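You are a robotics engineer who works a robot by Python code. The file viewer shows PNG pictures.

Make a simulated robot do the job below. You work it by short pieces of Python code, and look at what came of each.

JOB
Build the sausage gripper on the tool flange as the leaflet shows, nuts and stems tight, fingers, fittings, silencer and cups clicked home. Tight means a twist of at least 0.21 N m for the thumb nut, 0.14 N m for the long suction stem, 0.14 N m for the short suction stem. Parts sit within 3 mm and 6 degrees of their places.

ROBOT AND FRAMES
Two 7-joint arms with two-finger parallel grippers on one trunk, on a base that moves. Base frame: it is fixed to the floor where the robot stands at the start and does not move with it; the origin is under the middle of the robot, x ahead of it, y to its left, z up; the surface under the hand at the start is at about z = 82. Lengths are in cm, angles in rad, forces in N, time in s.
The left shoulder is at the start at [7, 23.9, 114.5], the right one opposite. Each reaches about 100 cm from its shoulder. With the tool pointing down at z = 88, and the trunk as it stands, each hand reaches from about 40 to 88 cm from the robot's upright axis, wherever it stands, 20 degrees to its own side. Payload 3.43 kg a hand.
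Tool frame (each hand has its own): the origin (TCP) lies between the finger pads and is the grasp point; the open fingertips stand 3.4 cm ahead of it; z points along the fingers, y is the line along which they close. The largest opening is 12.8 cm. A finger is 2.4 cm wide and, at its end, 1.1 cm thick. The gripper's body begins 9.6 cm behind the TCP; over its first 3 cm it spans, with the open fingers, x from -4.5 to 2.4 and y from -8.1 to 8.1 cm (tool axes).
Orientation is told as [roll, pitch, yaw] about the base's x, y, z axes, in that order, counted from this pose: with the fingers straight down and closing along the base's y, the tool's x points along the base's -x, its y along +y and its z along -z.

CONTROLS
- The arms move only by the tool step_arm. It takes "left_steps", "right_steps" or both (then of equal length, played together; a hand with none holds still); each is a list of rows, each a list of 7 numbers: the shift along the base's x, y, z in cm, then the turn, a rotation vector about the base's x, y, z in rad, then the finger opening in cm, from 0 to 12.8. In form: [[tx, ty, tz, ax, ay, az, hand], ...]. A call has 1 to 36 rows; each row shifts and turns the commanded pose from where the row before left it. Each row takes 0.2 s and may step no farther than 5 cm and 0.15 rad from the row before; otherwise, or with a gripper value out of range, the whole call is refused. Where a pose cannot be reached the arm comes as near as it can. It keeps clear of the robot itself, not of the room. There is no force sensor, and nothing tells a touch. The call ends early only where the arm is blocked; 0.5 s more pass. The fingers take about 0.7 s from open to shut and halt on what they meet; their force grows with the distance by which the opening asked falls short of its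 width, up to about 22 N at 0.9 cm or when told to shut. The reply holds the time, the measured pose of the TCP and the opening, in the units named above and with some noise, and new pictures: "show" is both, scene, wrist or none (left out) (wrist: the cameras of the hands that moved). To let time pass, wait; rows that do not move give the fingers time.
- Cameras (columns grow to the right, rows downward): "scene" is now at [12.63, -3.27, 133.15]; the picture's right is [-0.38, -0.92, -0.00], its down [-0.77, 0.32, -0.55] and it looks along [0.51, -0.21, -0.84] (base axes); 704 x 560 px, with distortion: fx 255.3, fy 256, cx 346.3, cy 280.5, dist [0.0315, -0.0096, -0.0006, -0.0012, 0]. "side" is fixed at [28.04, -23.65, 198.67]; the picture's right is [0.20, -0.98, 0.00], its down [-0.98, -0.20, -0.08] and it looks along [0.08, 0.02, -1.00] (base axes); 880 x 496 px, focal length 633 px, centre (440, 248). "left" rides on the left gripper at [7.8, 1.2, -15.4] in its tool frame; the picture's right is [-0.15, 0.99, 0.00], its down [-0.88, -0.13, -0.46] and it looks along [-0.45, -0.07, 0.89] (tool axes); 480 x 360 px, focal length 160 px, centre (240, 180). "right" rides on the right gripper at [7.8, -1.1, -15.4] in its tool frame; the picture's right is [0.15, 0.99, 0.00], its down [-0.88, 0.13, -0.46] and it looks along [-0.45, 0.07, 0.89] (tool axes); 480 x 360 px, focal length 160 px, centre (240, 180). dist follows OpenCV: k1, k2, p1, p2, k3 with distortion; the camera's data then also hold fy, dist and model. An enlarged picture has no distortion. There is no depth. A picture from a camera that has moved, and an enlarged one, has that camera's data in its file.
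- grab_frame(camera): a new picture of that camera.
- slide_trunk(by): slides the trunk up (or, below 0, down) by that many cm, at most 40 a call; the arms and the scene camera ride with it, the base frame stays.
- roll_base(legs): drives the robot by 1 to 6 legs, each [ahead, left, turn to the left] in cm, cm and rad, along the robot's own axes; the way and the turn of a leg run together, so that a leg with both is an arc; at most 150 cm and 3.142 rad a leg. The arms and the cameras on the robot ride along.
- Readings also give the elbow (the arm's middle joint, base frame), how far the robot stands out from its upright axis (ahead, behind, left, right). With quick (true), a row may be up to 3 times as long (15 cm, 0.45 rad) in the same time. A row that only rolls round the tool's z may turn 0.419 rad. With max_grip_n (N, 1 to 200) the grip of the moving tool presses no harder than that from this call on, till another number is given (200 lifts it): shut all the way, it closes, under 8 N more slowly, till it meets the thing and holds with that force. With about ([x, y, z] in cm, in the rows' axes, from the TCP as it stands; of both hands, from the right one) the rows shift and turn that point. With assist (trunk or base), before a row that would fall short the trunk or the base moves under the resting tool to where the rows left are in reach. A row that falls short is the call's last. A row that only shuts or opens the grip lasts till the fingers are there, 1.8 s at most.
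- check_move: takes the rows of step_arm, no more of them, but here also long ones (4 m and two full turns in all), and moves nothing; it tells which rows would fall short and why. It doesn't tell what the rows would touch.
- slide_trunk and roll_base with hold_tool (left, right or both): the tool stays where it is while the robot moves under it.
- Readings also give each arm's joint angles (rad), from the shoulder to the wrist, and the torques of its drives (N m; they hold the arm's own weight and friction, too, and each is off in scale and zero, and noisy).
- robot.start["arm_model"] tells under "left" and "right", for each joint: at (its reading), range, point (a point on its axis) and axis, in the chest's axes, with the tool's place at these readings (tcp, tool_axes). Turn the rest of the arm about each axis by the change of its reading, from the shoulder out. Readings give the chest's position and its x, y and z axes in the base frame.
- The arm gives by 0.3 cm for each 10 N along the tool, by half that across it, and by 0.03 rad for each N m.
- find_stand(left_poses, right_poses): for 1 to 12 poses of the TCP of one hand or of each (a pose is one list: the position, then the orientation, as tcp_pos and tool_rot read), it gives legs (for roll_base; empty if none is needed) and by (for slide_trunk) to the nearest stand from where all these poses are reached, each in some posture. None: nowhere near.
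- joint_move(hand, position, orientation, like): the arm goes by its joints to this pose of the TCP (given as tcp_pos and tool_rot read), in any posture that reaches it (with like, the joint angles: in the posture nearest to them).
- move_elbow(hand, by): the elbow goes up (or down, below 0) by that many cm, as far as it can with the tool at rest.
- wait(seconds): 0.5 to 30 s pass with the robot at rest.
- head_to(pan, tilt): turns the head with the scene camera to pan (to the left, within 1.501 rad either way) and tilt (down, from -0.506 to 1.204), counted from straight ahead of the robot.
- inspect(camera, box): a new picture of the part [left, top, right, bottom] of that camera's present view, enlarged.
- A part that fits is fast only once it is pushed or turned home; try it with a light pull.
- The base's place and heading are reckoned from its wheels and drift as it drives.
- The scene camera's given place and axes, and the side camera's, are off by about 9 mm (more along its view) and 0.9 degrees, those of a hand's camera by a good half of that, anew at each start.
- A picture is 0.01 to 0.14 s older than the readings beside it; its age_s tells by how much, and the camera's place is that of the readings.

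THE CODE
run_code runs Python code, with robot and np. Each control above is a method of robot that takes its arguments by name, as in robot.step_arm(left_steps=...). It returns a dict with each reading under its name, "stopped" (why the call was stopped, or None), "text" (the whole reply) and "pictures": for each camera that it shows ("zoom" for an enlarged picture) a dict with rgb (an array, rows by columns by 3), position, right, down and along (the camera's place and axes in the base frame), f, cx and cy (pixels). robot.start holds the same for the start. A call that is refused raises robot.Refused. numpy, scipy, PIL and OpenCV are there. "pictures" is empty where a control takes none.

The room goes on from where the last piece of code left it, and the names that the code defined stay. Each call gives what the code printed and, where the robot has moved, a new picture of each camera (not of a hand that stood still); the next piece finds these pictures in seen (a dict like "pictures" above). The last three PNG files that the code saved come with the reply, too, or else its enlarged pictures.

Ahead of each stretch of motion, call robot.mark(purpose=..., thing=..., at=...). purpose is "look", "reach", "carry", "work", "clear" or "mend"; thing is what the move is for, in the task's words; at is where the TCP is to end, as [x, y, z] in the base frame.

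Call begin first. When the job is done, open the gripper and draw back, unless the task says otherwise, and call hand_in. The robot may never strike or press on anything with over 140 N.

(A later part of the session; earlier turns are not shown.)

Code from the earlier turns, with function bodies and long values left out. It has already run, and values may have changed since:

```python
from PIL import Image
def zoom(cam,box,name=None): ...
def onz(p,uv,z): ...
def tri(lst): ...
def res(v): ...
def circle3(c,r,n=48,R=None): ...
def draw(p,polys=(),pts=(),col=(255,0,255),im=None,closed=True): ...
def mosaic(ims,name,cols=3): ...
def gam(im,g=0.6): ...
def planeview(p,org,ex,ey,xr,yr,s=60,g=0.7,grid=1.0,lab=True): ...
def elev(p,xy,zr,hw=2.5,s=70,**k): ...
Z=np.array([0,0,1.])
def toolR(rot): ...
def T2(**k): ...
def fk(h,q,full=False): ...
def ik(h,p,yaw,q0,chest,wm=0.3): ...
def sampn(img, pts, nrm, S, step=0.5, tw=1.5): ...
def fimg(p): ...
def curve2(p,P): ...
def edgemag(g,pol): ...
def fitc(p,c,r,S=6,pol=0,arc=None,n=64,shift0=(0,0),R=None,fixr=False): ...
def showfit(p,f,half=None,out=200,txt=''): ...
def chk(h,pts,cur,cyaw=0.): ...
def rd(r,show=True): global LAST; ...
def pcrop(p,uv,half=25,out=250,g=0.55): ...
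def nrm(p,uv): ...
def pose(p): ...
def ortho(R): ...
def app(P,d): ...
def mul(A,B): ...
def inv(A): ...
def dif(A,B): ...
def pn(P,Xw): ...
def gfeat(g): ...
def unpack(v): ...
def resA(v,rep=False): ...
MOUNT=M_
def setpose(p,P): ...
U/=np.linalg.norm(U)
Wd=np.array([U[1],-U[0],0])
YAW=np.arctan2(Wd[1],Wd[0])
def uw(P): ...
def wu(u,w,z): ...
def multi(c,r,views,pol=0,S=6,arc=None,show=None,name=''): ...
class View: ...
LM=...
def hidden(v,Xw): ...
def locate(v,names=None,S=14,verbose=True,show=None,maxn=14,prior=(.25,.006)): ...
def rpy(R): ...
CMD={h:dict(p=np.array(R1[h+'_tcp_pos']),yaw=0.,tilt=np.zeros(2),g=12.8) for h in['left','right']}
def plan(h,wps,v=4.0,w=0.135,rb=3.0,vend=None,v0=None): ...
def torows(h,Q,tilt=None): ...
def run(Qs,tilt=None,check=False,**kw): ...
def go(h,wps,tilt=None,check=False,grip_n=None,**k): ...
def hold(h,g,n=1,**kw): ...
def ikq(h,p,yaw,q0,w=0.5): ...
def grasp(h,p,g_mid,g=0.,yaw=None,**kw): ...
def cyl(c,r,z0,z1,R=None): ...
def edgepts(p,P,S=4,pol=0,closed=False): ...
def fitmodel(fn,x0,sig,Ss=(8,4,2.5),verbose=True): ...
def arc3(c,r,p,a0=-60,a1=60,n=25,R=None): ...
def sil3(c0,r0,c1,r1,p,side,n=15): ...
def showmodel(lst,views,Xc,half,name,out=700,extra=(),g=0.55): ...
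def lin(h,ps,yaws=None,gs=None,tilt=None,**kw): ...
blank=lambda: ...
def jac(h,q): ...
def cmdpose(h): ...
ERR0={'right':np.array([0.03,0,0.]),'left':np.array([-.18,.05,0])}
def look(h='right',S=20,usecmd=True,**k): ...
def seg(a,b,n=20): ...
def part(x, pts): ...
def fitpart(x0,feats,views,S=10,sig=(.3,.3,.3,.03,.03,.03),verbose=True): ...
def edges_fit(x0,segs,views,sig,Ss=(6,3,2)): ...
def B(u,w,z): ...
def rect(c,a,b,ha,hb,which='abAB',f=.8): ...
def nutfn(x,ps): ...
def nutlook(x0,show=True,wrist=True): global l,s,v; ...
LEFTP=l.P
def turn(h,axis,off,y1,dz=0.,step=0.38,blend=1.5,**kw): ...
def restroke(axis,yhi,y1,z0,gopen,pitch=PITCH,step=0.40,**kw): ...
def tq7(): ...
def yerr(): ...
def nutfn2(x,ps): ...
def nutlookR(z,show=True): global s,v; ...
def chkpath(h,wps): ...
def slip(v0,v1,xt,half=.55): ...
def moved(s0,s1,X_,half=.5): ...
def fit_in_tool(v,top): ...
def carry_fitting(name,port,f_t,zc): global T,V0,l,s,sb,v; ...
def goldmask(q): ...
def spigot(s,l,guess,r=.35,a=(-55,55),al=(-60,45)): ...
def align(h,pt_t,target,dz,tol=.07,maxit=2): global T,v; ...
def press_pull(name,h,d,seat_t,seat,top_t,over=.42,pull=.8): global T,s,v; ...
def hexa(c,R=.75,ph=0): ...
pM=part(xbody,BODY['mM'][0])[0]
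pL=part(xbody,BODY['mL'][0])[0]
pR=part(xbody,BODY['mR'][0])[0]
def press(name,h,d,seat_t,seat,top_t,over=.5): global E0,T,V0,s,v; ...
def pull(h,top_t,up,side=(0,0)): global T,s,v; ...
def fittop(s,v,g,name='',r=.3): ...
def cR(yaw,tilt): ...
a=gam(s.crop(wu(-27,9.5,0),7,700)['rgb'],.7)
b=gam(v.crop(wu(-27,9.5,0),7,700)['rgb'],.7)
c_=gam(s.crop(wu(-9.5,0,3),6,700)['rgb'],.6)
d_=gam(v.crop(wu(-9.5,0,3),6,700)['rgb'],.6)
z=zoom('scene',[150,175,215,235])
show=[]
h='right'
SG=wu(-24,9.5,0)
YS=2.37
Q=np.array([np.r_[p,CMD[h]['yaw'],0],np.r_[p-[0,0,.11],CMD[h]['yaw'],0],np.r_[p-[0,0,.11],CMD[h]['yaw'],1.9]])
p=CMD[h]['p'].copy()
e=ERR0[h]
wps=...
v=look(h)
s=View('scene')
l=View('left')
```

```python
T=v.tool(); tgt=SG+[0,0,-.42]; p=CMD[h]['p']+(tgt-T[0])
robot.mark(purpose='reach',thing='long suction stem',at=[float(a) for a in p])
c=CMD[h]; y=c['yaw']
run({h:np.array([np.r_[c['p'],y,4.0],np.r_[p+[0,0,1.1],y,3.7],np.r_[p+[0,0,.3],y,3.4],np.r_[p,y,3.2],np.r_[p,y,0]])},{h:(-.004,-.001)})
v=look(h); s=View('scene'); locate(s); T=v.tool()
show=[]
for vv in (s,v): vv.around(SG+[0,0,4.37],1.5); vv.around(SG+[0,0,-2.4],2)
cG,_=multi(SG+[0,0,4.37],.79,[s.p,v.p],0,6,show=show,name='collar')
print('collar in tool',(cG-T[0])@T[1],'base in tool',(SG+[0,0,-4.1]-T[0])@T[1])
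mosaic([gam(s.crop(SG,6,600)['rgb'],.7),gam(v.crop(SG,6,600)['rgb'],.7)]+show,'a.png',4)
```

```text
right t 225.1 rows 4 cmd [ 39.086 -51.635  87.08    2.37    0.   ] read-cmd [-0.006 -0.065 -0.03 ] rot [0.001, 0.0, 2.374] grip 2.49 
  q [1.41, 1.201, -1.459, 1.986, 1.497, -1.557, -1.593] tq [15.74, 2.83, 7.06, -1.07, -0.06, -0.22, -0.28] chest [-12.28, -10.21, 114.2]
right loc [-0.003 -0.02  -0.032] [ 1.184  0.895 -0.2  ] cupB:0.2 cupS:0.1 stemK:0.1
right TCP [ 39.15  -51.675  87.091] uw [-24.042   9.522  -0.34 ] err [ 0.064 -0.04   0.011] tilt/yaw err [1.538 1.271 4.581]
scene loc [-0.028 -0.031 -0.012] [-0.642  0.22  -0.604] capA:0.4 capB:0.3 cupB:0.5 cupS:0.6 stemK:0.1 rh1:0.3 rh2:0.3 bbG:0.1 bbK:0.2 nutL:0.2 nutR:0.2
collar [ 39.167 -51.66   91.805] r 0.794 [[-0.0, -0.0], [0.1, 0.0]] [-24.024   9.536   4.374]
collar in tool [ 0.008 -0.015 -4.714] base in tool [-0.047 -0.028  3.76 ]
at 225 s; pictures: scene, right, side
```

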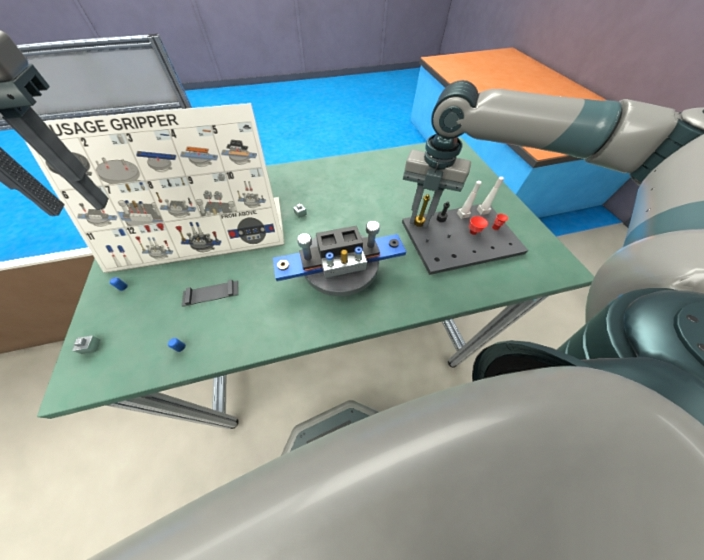

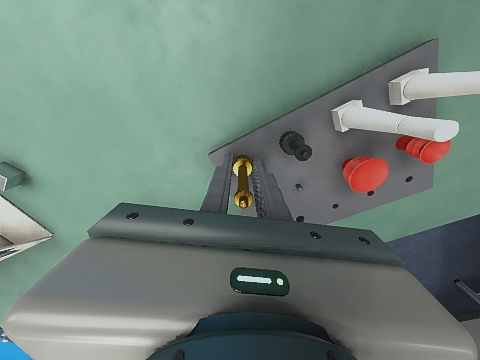

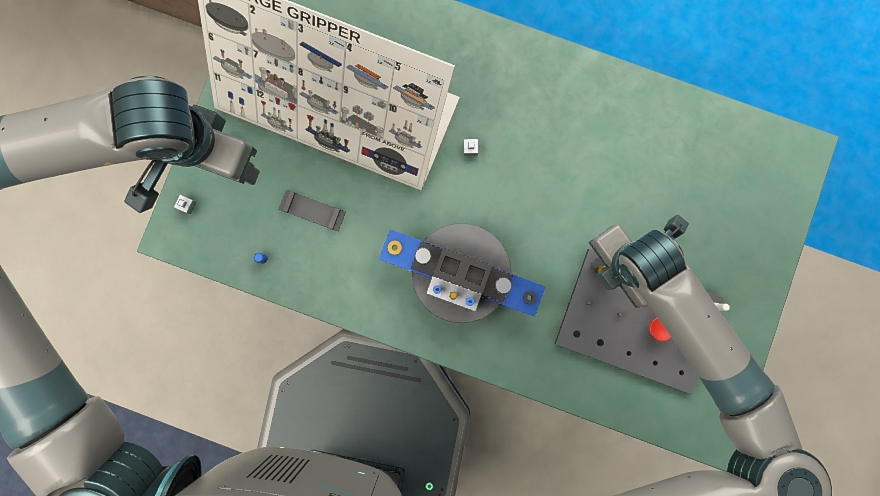

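```python
V0=v; baseG_t=np.array([-.045,-.025,3.76]); colG_t=(cG-T[0])@T[1]
BG=LM['bbG'][0].copy(); BK=LM['bbK'][0].copy()
p=CMD[h]['p'].copy(); e=ERR0[h]; Y1=4.42
hov=BG+[0,0,1.75+3.76]-e
wps=[(p+[0,0,2.6],None,None),(wu(-21,9.3,8.6)-e,YS+.25,None),(wu(12.6,8,9.0)-e,Y1-.3,None),(hov+[0,0,1.2],Y1,None),(hov,Y1,None)]
go(h,wps,rb=[1,4,5,1],w=.145,check=True)
robot.mark(purpose='carry',thing='long suction stem',at=[float(a) for a in hov])
go(h,wps,rb=[1,4,5,1],w=.145,v0=.9)
v=look(h); s=View('scene'); locate(s); T=v.tool()
l=View('left'); l.P=LEFTP; locate(l)
print('slip',slip(V0,v,colG_t)); b=T[0]+T[1]@baseG_t; print('base off',uw(b)-uw(BG))
ex=[circle3(b,1.3),circle3(BG,.515)]
showmodel([],[s,l,v],BG+[0,0,1.2],3.2,'a.png',600,extra=ex)
```

```text
right 18 rows: every row is in reach
right t 229.9 rows 18 cmd [ 35.46  -14.131  94.735   4.42    0.   ] read-cmd [ 0.04   0.181 -0.025] rot [-0.001, 0.004, -1.862] grip 2.49 
  q [1.538, 0.393, -1.414, 2.063, 1.609, -1.709, -2.754] tq [22.98, -0.64, 7.05, -1.19, 0.02, -0.07, -0.27] chest [-12.29, -10.1, 114.39]
right too few landmarks []
right TCP [ 35.49  -14.131  94.735] uw [12.454 -0.017  7.305] err [0.03 0.   0.  ] tilt/yaw err [-1.     4.     1.185]
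scene loc [-0.041 -0.015 -0.013] [-0.247  0.367 -0.662] capA:0.3 capB:0.4 cupB:0.5 stemK:0.1 rh1:0.2 rh2:0.2 bbK:0.2 nutL:0.2 nutR:0.2
left loc [-0.015 -0.006 -0.01 ] [0.249 0.387 0.239] capA:0.2 capB:0.2 rh2:0.0
slip (array([0.55, 0.55]), 0.2609729766845703)
base off [-0.026 -0.032  1.75 ]
at 230 s; pictures: scene, right, side, a.png
```

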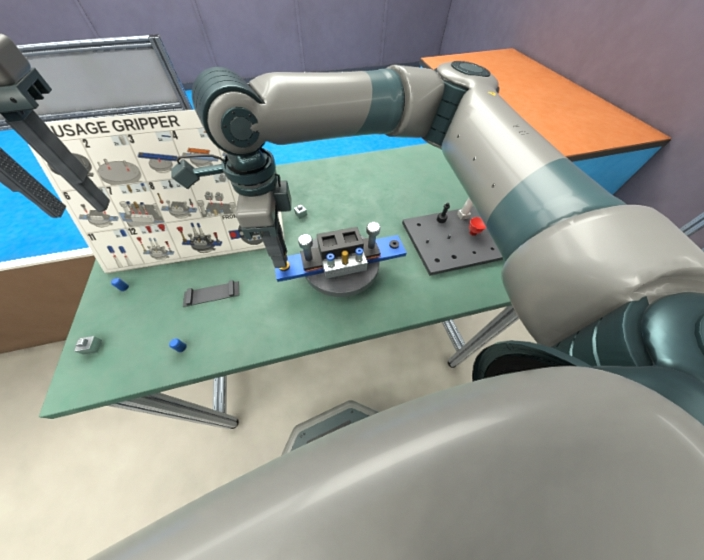

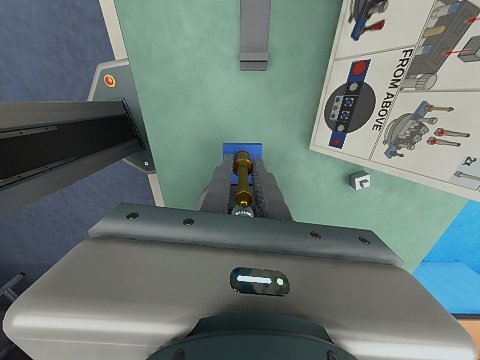

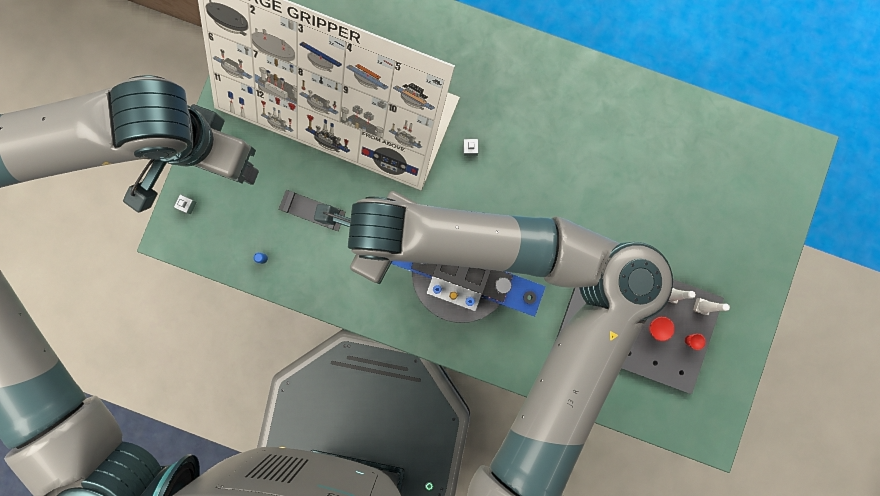

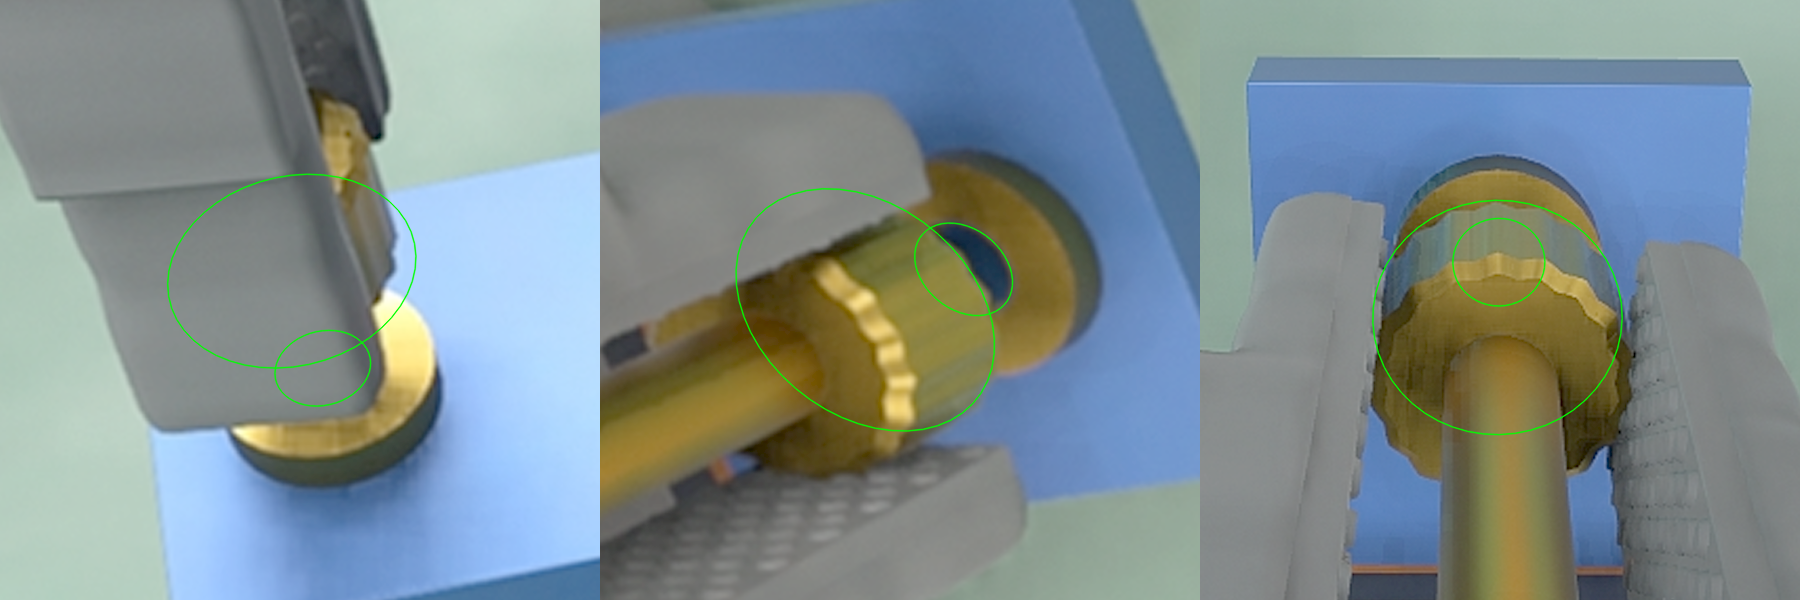

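```python
# bar end from the head and left cameras
for vv in (s,l,v): vv.around(BG,3.6)
def barfn(x,ps,sg=1):
    o=[]
    for p in ps:
        o+=[(p,seg(wu(sg*x[0],-1.0,1.2),wu(sg*x[0],2.2,1.2)))]
    return o
ps=[s.p,l.p]
fnb=lambda x:[(ps[1],seg(wu(x[0],-2.2,1.2),wu(x[0],2.2,1.2))),(ps[0],seg(wu(x[0],-2.3,1.2),wu(x[0],-1.2,1.2))),
  (ps[0],seg(wu(10,x[1],1.2),wu(14.5,x[1],1.2))),(ps[0],seg(wu(9.5,x[2],1.2),wu(10.8,x[2],1.2))),(ps[1],seg(wu(12.5,x[1],1.2),wu(14.5,x[1],1.2))),
  (ps[0],arc3(BG,x[3],ps[0],-40,100)),(ps[1],arc3(BG,x[3],ps[1],-80,80))]
xb=fitmodel(fnb,[15,-2.5,2.5,1.2],[.3,.1,.1,.05],Ss=(8,4,2.5))
showmodel(fnb(xb),[s,l],BG+[0,0,1.2],3.6,'a.png',700)
```

```text
fit [15.13  -2.826  2.772  1.196] +- [0.006 0.005 0.007 0.004] med res [0.01, 0.9, 0.16, 0.03, 0.12, 0.15, 0.17]
at 230 s; pictures: a.png
```

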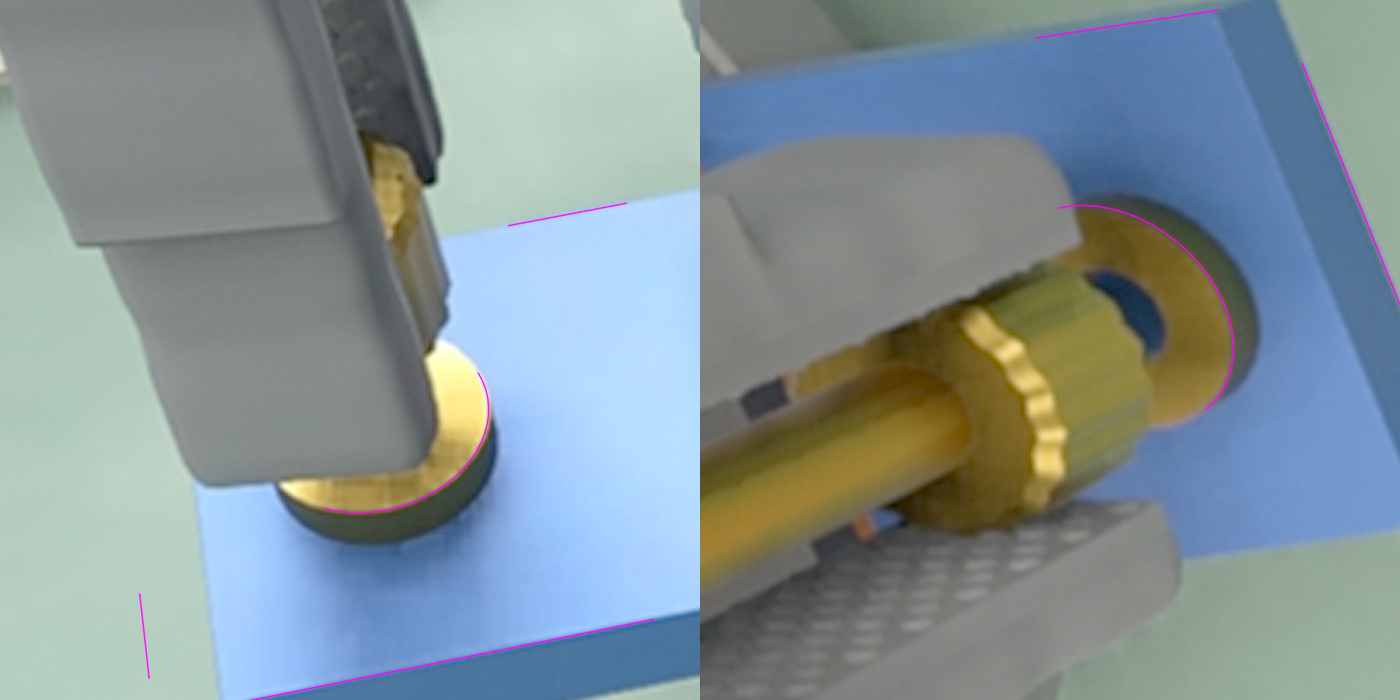

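```python
xb=fitmodel(fnb,[14.3,-2.826,2.772,1.2],[.3,.1,.1,.05],Ss=(8,4,2.5))
BARE=xb.copy()
def camfit(v,curves,sig=(.3,.3,.3,.004,.004,.004),Ss=(8,4,2.5)):
    """fit the hand camera's pose to known world curves"""
    v.need(np.concatenate(curves),3); P0=v.P; p=v.p
    x=fitmodel(lambda d:[(setpose(p,app(P0,d)),c) for c in curves],np.zeros(6),sig,Ss); v.P=app(P0,x)
    h=v.cam; T=v.tool(); c=CMD[h]; v.err=T[0]-c['p']; a=rpy(T[1]); a[2]=(a[2]-c['yaw']+np.pi)%(2*np.pi)-np.pi; v.ang=a
    print(h,'TCP uw',uw(T[0]),'err',v.err,'tilt/yaw err',a*1000); return T
cv_=[seg(wu(xb[0],-2.5,1.2),wu(xb[0],2.5,1.2)),seg(wu(14.1,xb[1],1.2),wu(12.9,xb[1],1.2)),seg(wu(14.1,xb[2],1.2),wu(12.3,xb[2],1.2)),arc3(BG,1.196,v.p,-55,55),seg(wu(xb[0],-2.5,0),wu(xb[0],2.5,0))]
T=camfit(v,cv_)
b=T[0]+T[1]@baseG_t; print('base off',uw(b)-uw(BG))
# shaft in left + hand camera
ax=T[1]@(colG_t-baseG_t); ax/=np.linalg.norm(ax)
def shaftfn(x,ps):
    b0=wu(*x[:3]); return [(p,sil3(b0+2.2*ax,x[3],b0+z1*ax,x[3],p,sd)) for p,z1 in ps for sd in(1,-1)]
l.around(b+4*ax,3); v.around(b+4*ax,3)
xs=fitmodel(lambda x:shaftfn(x,[(l.p,5.5),(v.p,7)]),[*uw(b),.52],[.02,.2,.001,.05]); print(xs[:3]-uw(BG))
showmodel([(v.p,c) for c in cv_]+shaftfn(xs,[(l.p,5.5),(v.p,7)]),[l,v],BG+[0,0,2.5],4,'a.png',700,extra=[circle3(b,1.3),circle3(b+1.7*ax,1.3)])
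```

```text
fit [14.442 -2.826  2.772  1.196] +- [0.005 0.005 0.007 0.004] med res [0.35, 0.26, 0.16, 0.03, 0.12, 0.15, 0.17]
fit [ 0.09   2.103  0.418  0.094 -0.003 -0.003] +- [0.136 0.081 0.036 0.004 0.006 0.002] med res [2.66, 0.16, 0.27, 0.26, 0.09]
right TCP uw [11.926  0.02   7.239] err [-0.016 -0.528 -0.065] tilt/yaw err [-17.792  96.638   1.057]
base off [-0.202 -0.011  1.699]
fit [12.251 -0.021  3.493  0.544] +- [0.02  0.003 0.001 0.004] med res [2.22, 1.38, 0.3, 0.57]
[-0.203 -0.004  1.699]
at 230 s; pictures: a.png
```

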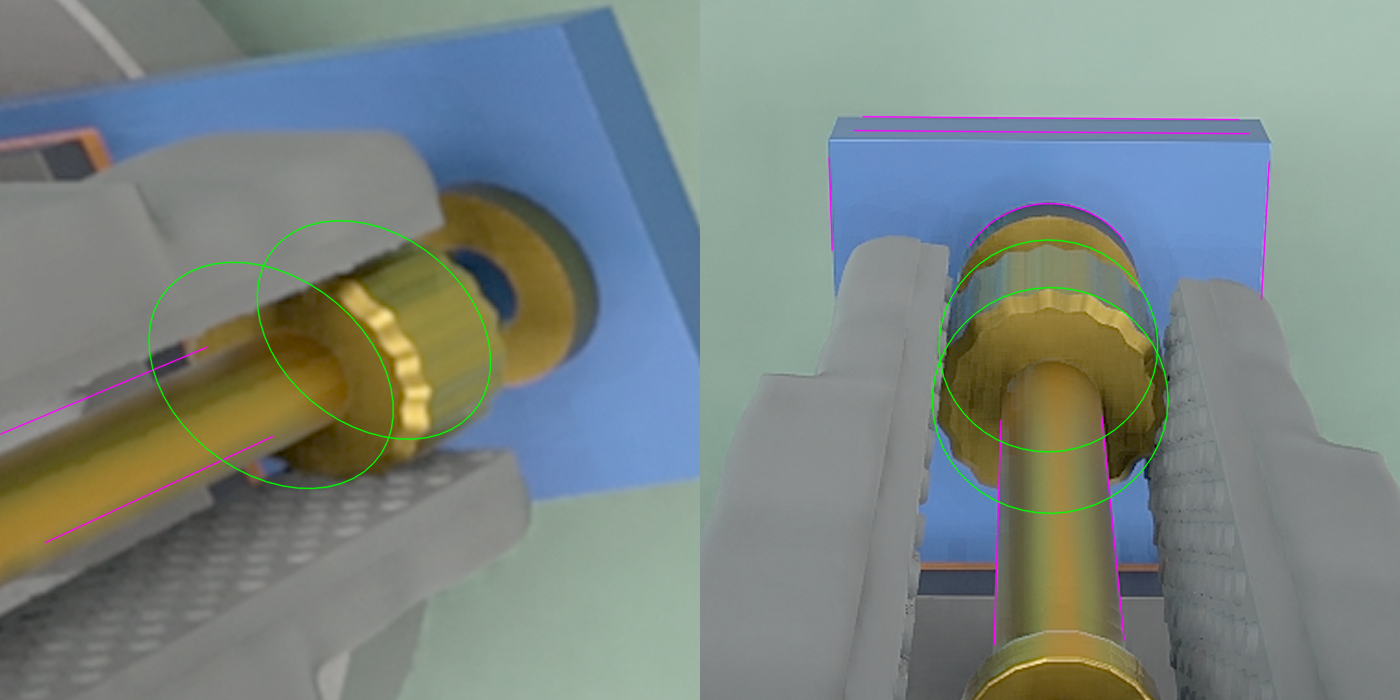

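```python
def resetP(v,usecmd=True):
    h=v.cam
    p=cmdpose(h)[0]+ERR0[h] if usecmd else np.array(LAST[h+'_tcp_pos'])
    v.P=mul((p,toolR(LAST[h+'_tool_rot'])),MOUNT[h])
def camfit(v,curves,sig=(.2,.2,.06),Ss=(5,3,2)):
    v.need(np.concatenate(curves),3); P0=v.P; p=v.p
    sh=lambda d:(P0[0]+d[0]*U+d[1]*Wd+d[2]*Z,P0[1])
    x=fitmodel(lambda d:[(setpose(p,sh(d)),c) for c in curves],np.zeros(3),sig,Ss); v.P=sh(x)
    h=v.cam; T=v.tool(); c=CMD[h]; v.err=T[0]-c['p']
    print(h,'TCP uw',uw(T[0]),'err',v.err); return T
resetP(v)
xb=fitmodel(fnb,[14.25,-2.826,2.772,1.2],[.3,.1,.1,.05],Ss=(3,2.5,2))
cv_=[seg(wu(xb[0],-2.5,1.2),wu(xb[0],2.5,1.2)),seg(wu(14.0,xb[1],1.2),wu(12.9,xb[1],1.2)),seg(wu(14.0,xb[2],1.2),wu(12.3,xb[2],1.2)),arc3(BG,1.196,v.p,-55,55),arc3(BG-[0,0,.6],1.196,v.p,-45,45),seg(wu(xb[0],-2.5,0),wu(xb[0],2.5,0))]
showmodel([(v.p,c) for c in cv_]+fnb(xb),[s,l,v],BG+[0,0,1],3.6,'a.png',640)
```

```text
fit [14.442 -2.826  2.772  1.196] +- [0.005 0.005 0.007 0.004] med res [0.33, 0.24, 0.15, 0.03, 0.13, 0.14, 0.17]
at 230 s; pictures: a.png
```

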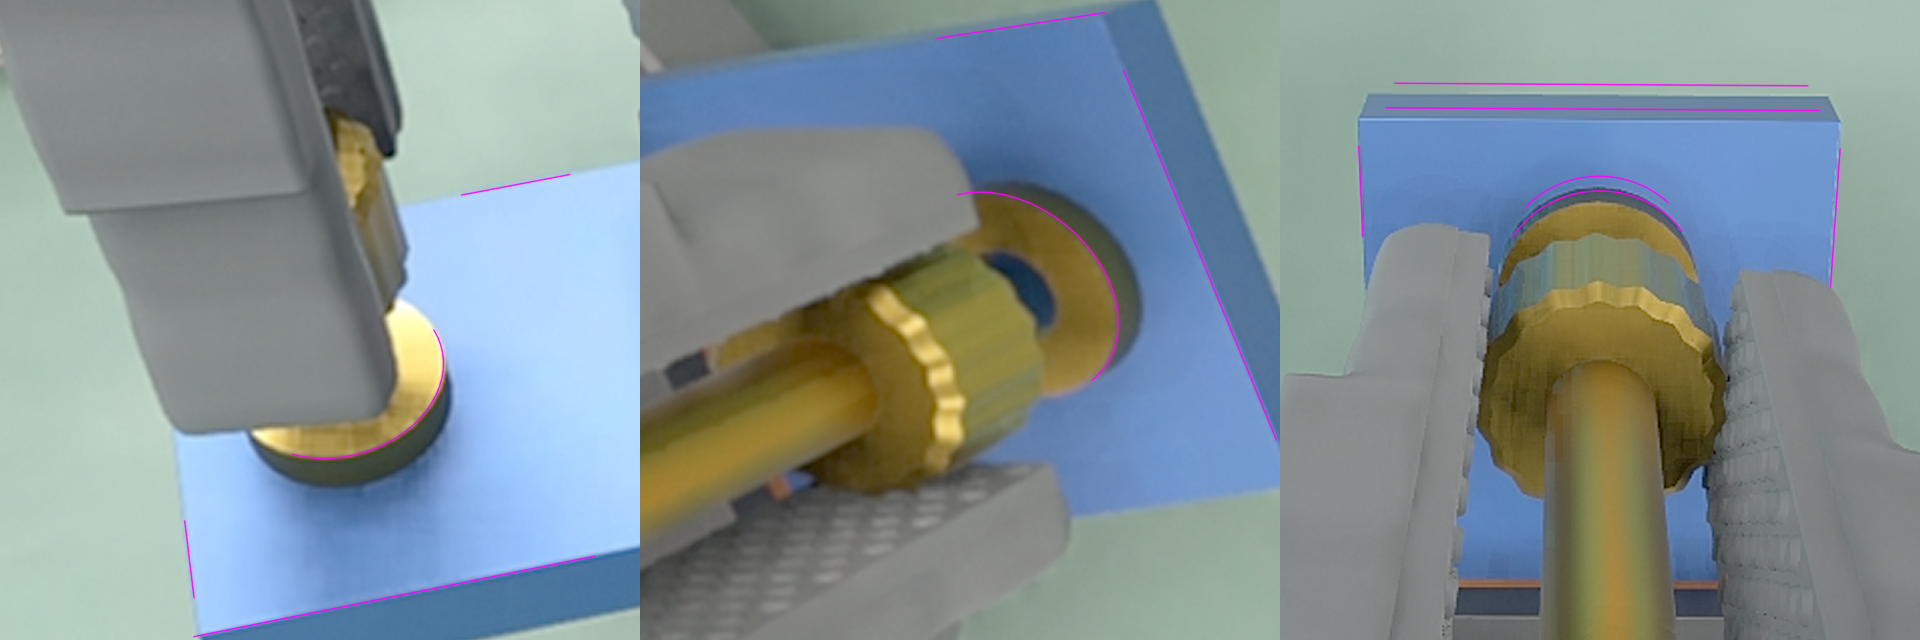

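```python
resetP(v); v.P=(v.P[0]+.14*U,v.P[1])
T=camfit(v,cv_,Ss=(3,2.5,2))
b=T[0]+T[1]@baseG_t; print('base off',uw(b)-uw(BG))
ax=T[1]@(colG_t-baseG_t); ax/=np.linalg.norm(ax); print('axis',ax@U,ax@Wd)
xs=fitmodel(lambda x:shaftfn(x,[(l.p,4.0),(v.p,7)]),[*uw(b),.55],[.02,.2,.001,.05],Ss=(3,2.5,2)); print(xs[:3]-uw(BG))
showmodel([(v.p,c) for c in cv_]+shaftfn(xs,[(l.p,5.5),(v.p,7)]),[l,v],BG+[0,0,3.5],5,'a.png',800,extra=[circle3(b,1.3),circle3(b+1.7*ax,1.3),circle3(T[0]+T[1]@colG_t,.8)])
```

```text
fit [-0.004  0.007  0.024] +- [0.006 0.003 0.021] med res [0.42, 0.11, 0.09, 0.13, 0.32, 0.07]
right TCP uw [12.59  -0.011  7.328] err [0.058 0.133 0.024]
base off [ 0.11  -0.026  1.774]
axis 0.0018970155052550157 0.0024058162800747063
fit [12.662 -0.037  3.568  0.539] +- [0.029 0.004 0.001 0.003] med res [0.97, 0.05, 0.39, 0.32]
[ 0.208 -0.02   1.774]
at 230 s; pictures: a.png
```

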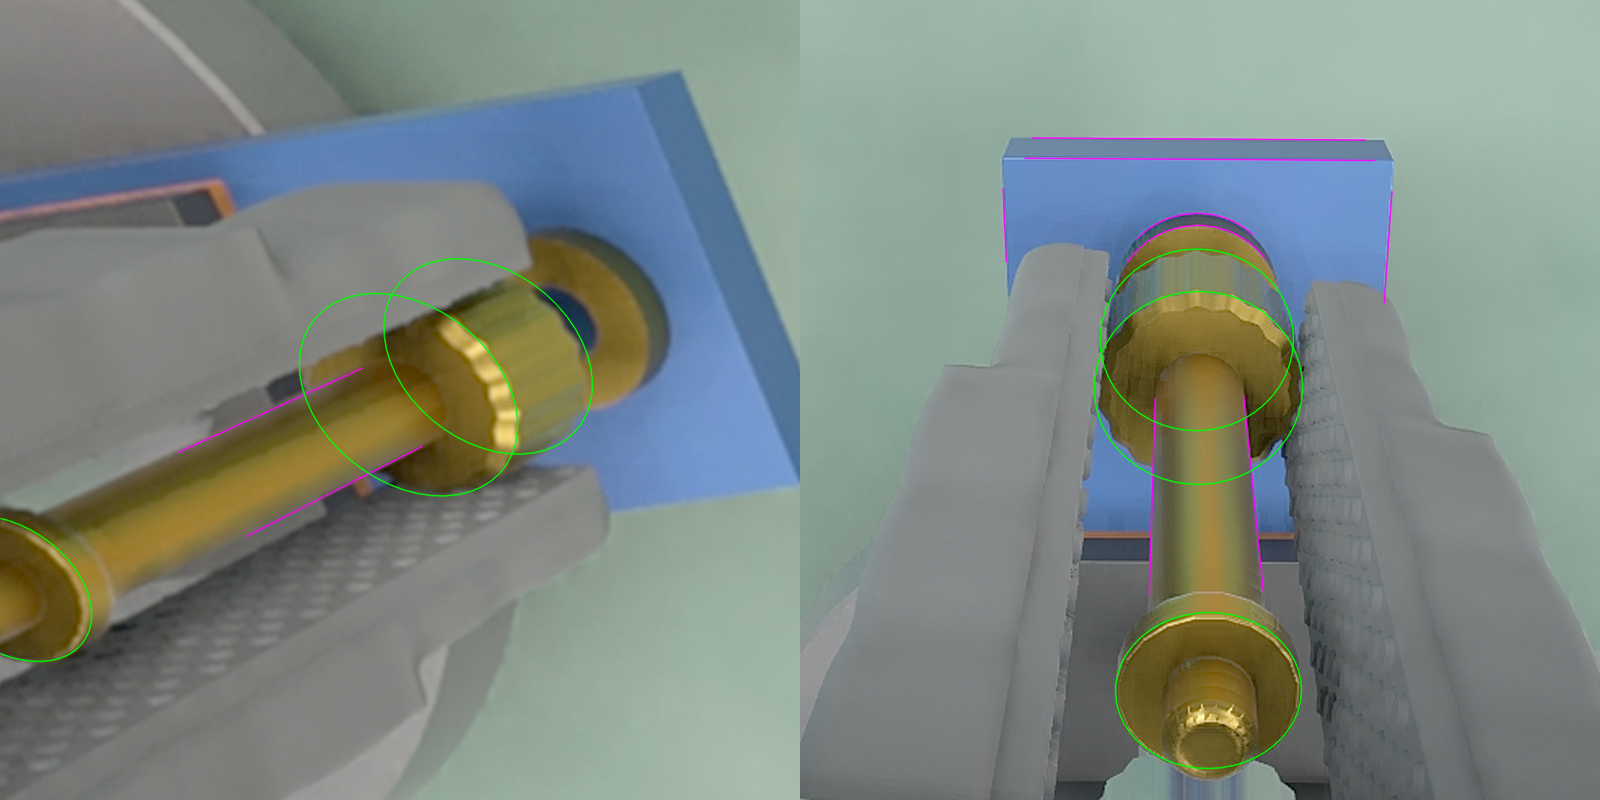

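```python
robot.mark(purpose='carry',thing='long suction stem into the brass boss',at=[float(a) for a in BG+[0,0,4.3]])
p=CMD[h]['p']-.11*U+.025*Wd
lin(h,[p-[0,0,.25],p-[0,0,.45]])
def lookG(e0):
    global v,T
    v=View('right'); resetP(v); v.P=(v.P[0]+e0-ERR0[h],v.P[1])
    cv=cv_[:3]+[arc3(BG-[0,0,.6],1.196,v.p,-45,45),cv_[5]]
    T=camfit(v,cv,Ss=(4,2.5,2)); b=T[0]+T[1]@baseG_t; print('base off',uw(b)-uw(BG)); return b,cv
b,cv=lookG(v.err.copy())
l=View('left'); l.P=LEFTP; locate(l)
showmodel([(v.p,c) for c in cv],[l,v],BG+[0,0,2],3.5,'a.png',700,extra=[circle3(b,1.3),circle3(b+1.7*ax,1.3)])
```

```text
right t 230.6 rows 2 cmd [ 35.467 -14.243  94.285   4.42    0.   ] read-cmd [ 0.033 -0.147  0.055] rot [-0.001, 0.004, -1.862] grip 2.49 
  q [1.531, 0.4, -1.417, 2.066, 1.599, -1.705, -2.758] tq [22.96, -0.64, 7.03, -0.98, 0.01, -0.07, -0.28] chest [-12.29, -10.11, 114.39]
fit [-0.136  0.055 -0.006] +- [0.005 0.003 0.019] med res [0.33, 0.1, 0.09, 0.41, 0.1]
right TCP uw [12.344  0.069  6.872] err [ 0.091 -0.01   0.018]
base off [-0.136  0.054  1.318]
left loc [-0.026 -0.005 -0.007] [0.227 0.477 0.257] capA:0.2 capB:0.2 rh2:0.0
at 231 s; pictures: scene, right, side, a.png
```

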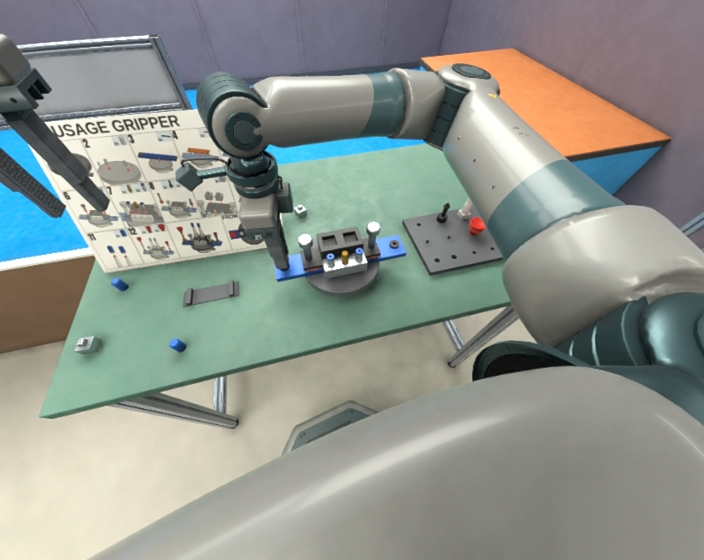

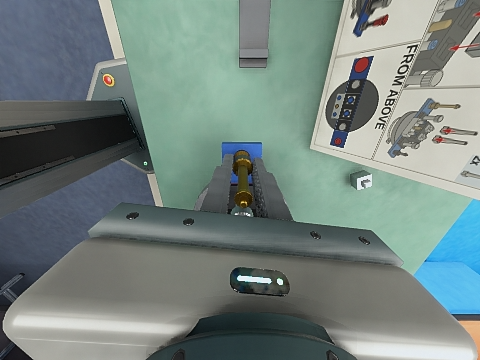

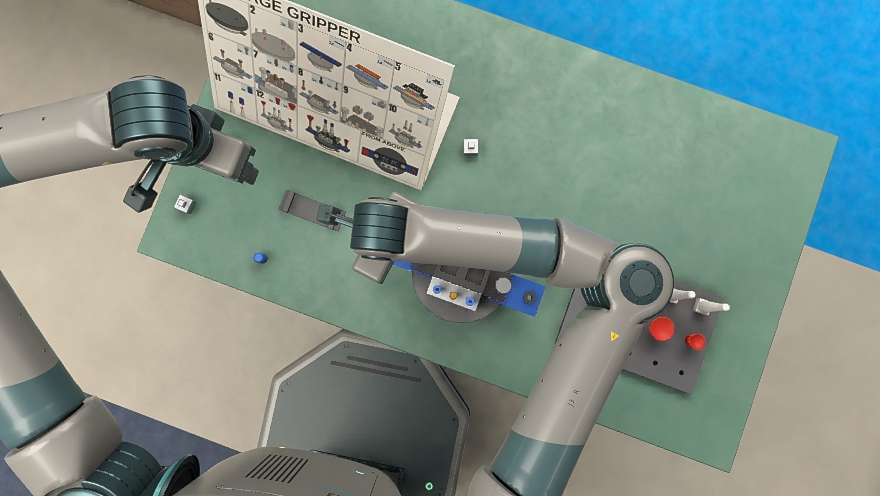

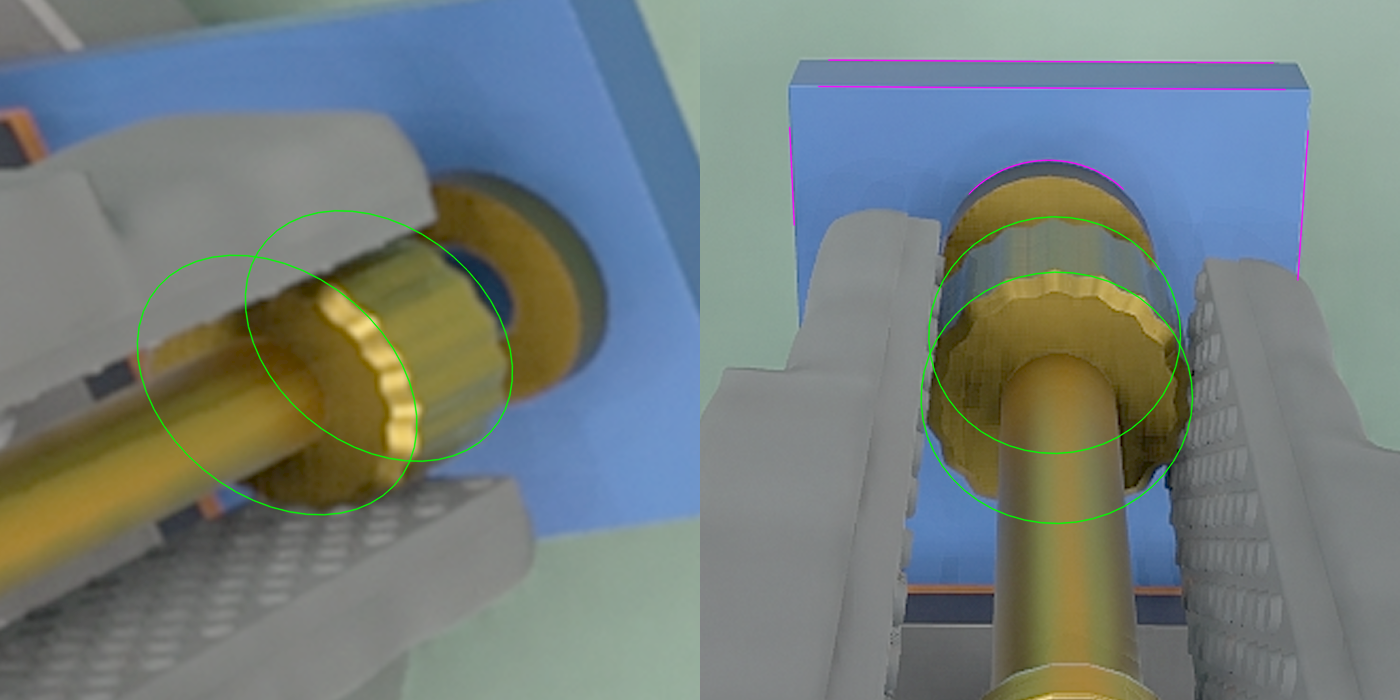

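```python
p0=CMD[h]['p'].copy(); d=.115*U-.05*Wd
lin(h,[p0+d*.8-[0,0,.2],p0+d-[0,0,.4]])
b,cv=lookG(v.err.copy()); blank()
```

```text
right t 231.3 rows 2 cmd [ 35.436 -14.122  93.885   4.42    0.   ] read-cmd [-0.036  0.012  0.065] rot [0.001, 0.002, -1.862] grip 2.49 
  q [1.525, 0.394, -1.422, 2.068, 1.592, -1.703, -2.752] tq [23.02, -1.81, 6.52, -1.48, 0.07, 0.01, -0.29] chest [-12.3, -10.11, 114.4]
fit [ 0.038 -0.105  0.006] +- [0.006 0.003 0.018] med res [0.37, 0.1, 0.06, 0.35, 0.09]
right TCP uw [12.497 -0.086  6.478] err [-0.007  0.044  0.023]
base off [ 0.008 -0.094  0.923]
at 231 s; pictures: scene, right, side
```

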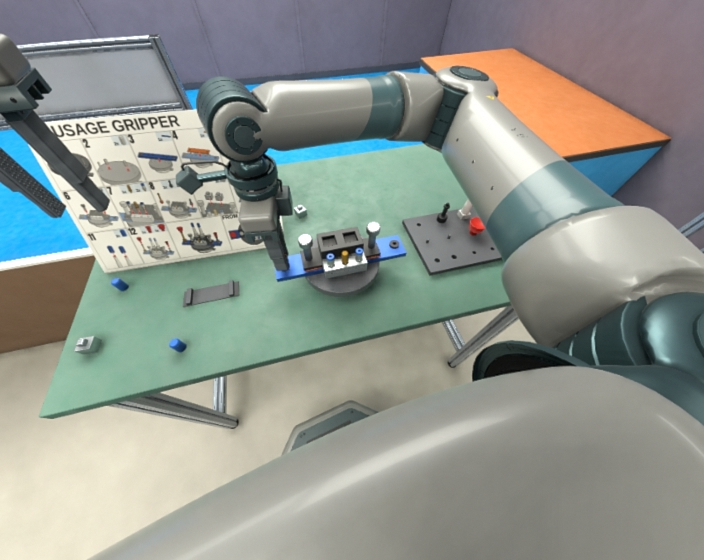

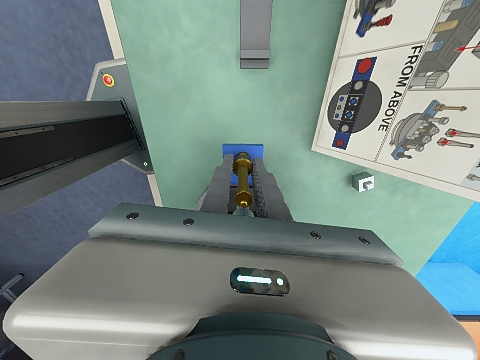

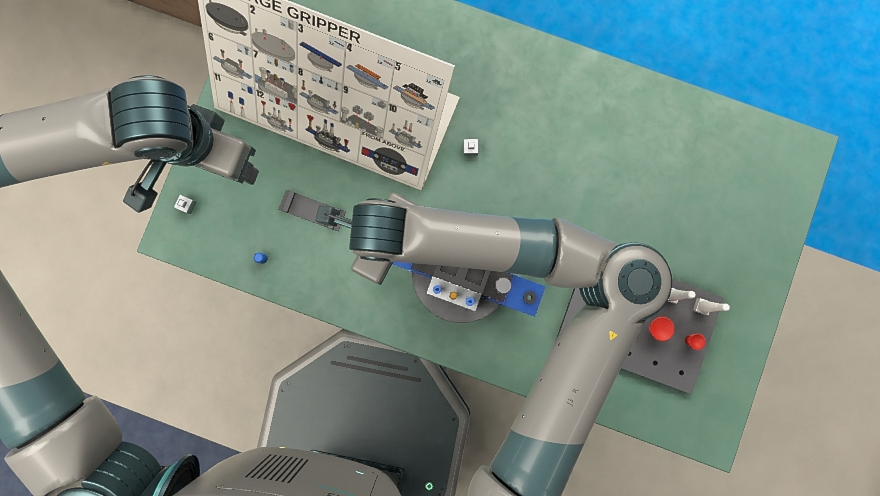

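```python
V0=v; p0=CMD[h]['p'].copy(); d=.04*Wd
lin(h,[p0+d-[0,0,.15],p0+d-[0,0,.38],p0+d-[0,0,.6]])
e0=v.err.copy()
v=View('right'); resetP(v); v.P=(v.P[0]+e0-ERR0[h],v.P[1])
T=camfit(v,cv,sig=(.2,.2,.3),Ss=(4,2.5,2)); b=T[0]+T[1]@baseG_t; print('base off',uw(b)-uw(BG),'slip',slip(V0,v,colG_t))
l=View('left'); l.P=LEFTP; locate(l)
showmodel([(v.p,c) for c in cv],[l,v],BG+[0,0,2],3.5,'a.png',700,extra=[circle3(b,1.3),circle3(b+1.7*ax,1.3)])
```

```text
right t 232.3 rows 3 cmd [ 35.476 -14.128  93.285   4.42    0.   ] read-cmd [0.024 0.138 0.225] rot [-0.001, 0.001, -1.86] grip 2.49 
  q [1.518, 0.393, -1.429, 2.065, 1.583, -1.702, -2.756] tq [21.62, -2.5, 5.61, -1.07, -0.32, 0.38, -0.19] chest [-12.27, -10.2, 114.54]
fit [-0.014  0.043  0.138] +- [0.006 0.003 0.019] med res [0.42, 0.07, 0.14, 0.41, 0.09]
right TCP uw [12.483 -0.003  6.016] err [0.033 0.024 0.161]
base off [-0.008 -0.02   0.461] slip (array([0., 0.]), 0.9984787106513977)
left loc [-0.071 -0.003 -0.021] [0.342 0.45  0.436] capA:0.4 capB:0.4 rh2:0.0
at 232 s; pictures: scene, right, side, a.png
```

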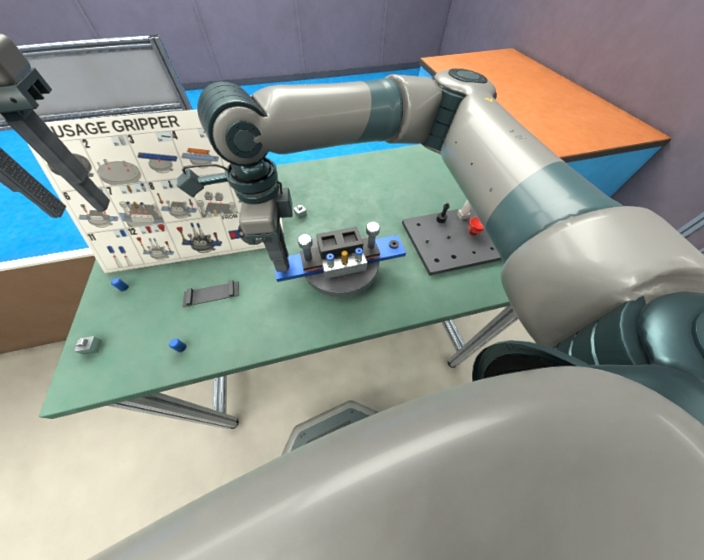

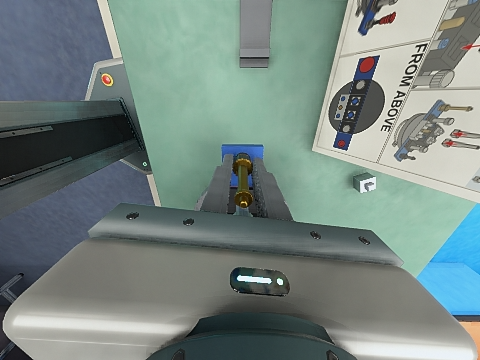

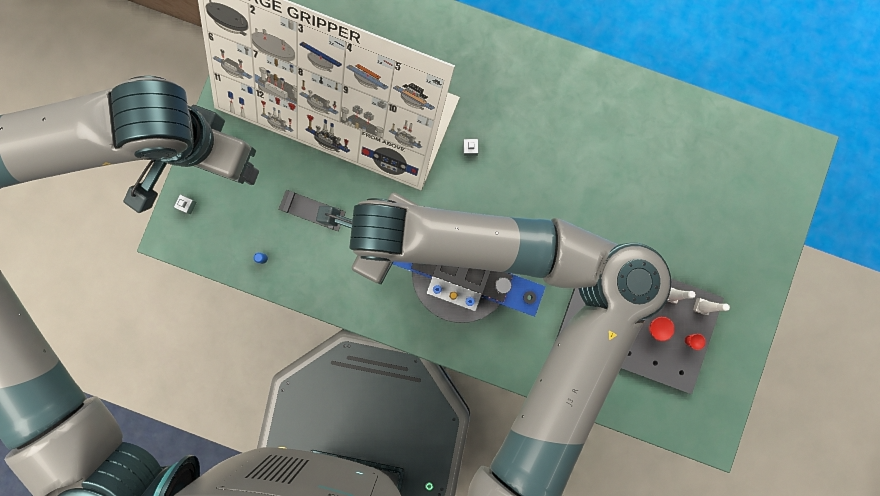

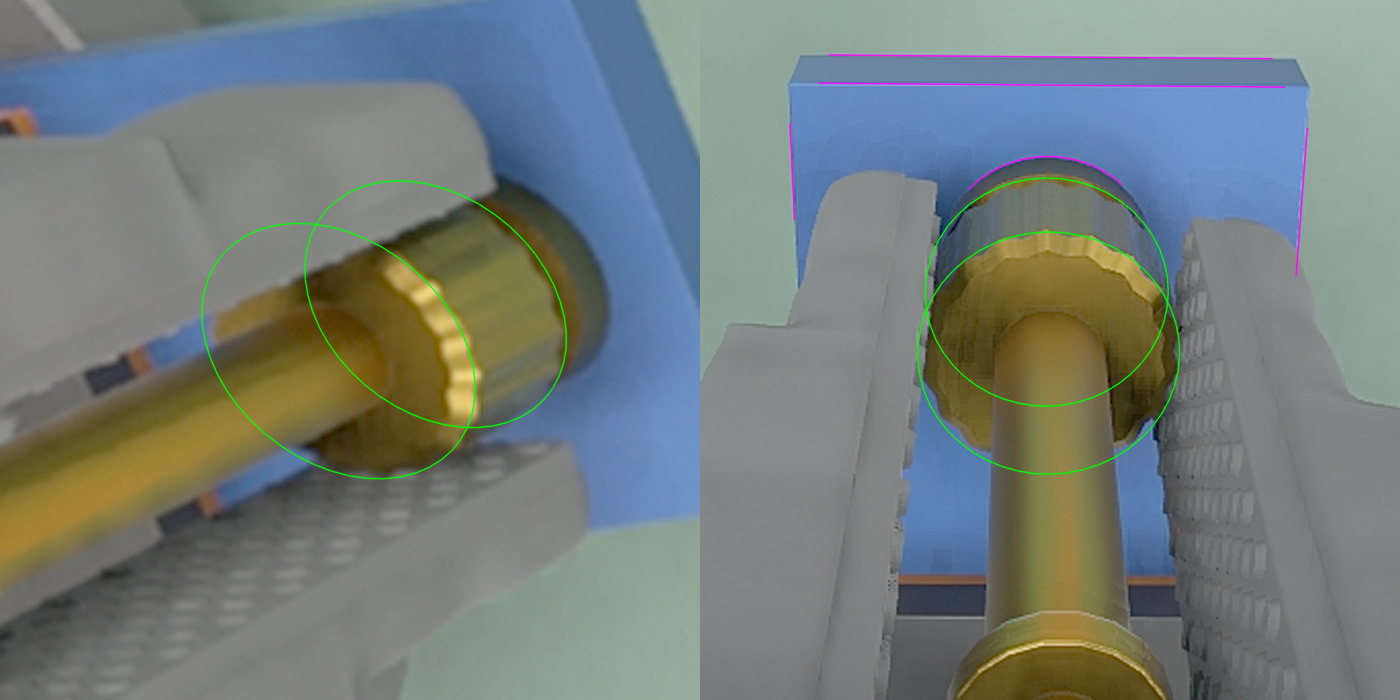

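```python
AXG=np.array([35.46,-14.15]); V0=v
robot.mark(purpose='work',thing='long suction stem: screw in',at=[float(a) for a in CMD[h]['p']-[0,0,.14]])
r=turn(h,AXG,.04,-1.4,dz=-.15,step=.39)
print('tq7',tq7(),'yerr',yerr())
LM.pop('bbG',None)
v=look(h,usecmd=False); T=v.tool(); s=View('scene'); locate(s); l=View('left'); l.P=LEFTP; locate(l)
b=T[0]+T[1]@baseG_t; print('base off',uw(b)-uw(BG))
col=T[0]+T[1]@colG_t
showmodel([],[s,l,v],BG+[0,0,4.5],6,'a.png',640,extra=[circle3(b,1.3),circle3(col,.8)])
```

```text
right t 237.9 rows 15 cmd [ 35.453 -14.111  93.135  -1.4     0.   ] read-cmd [-0.123  0.311  0.145] rot [0.0, -0.003, -1.393] grip 2.48 
  q [1.95, 0.342, -1.941, 2.065, 1.784, -1.204, 3.009] tq [22.67, 1.04, 4.29, -2.83, 0.06, -1.43, -0.19] chest [-12.35, -10.0, 114.24]
tq7 -0.19 yerr 0.006999999999999673
right too few landmarks []
right TCP [ 35.33 -13.8   93.28] uw [12.756 -0.228  5.849] err [-0.123  0.311  0.145] tilt/yaw err [-0. -3.  7.]
scene loc [-0.042  0.029 -0.035] [-0.179  0.28  -0.724] capA:0.4 capB:0.3 cupB:0.4 cupS:0.5 stemK:0.2 rh1:0.2 rh2:0.2 bbK:0.2 nutL:0.1 nutR:0.2
left loc [ 0.131 -0.04  -0.102] [ 1.358  0.449 -0.756] capA:0.2 capB:0.3 rh2:0.0
base off [ 0.24  -0.215  0.295]
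at 238 s; pictures: scene, right, side, a.png
```

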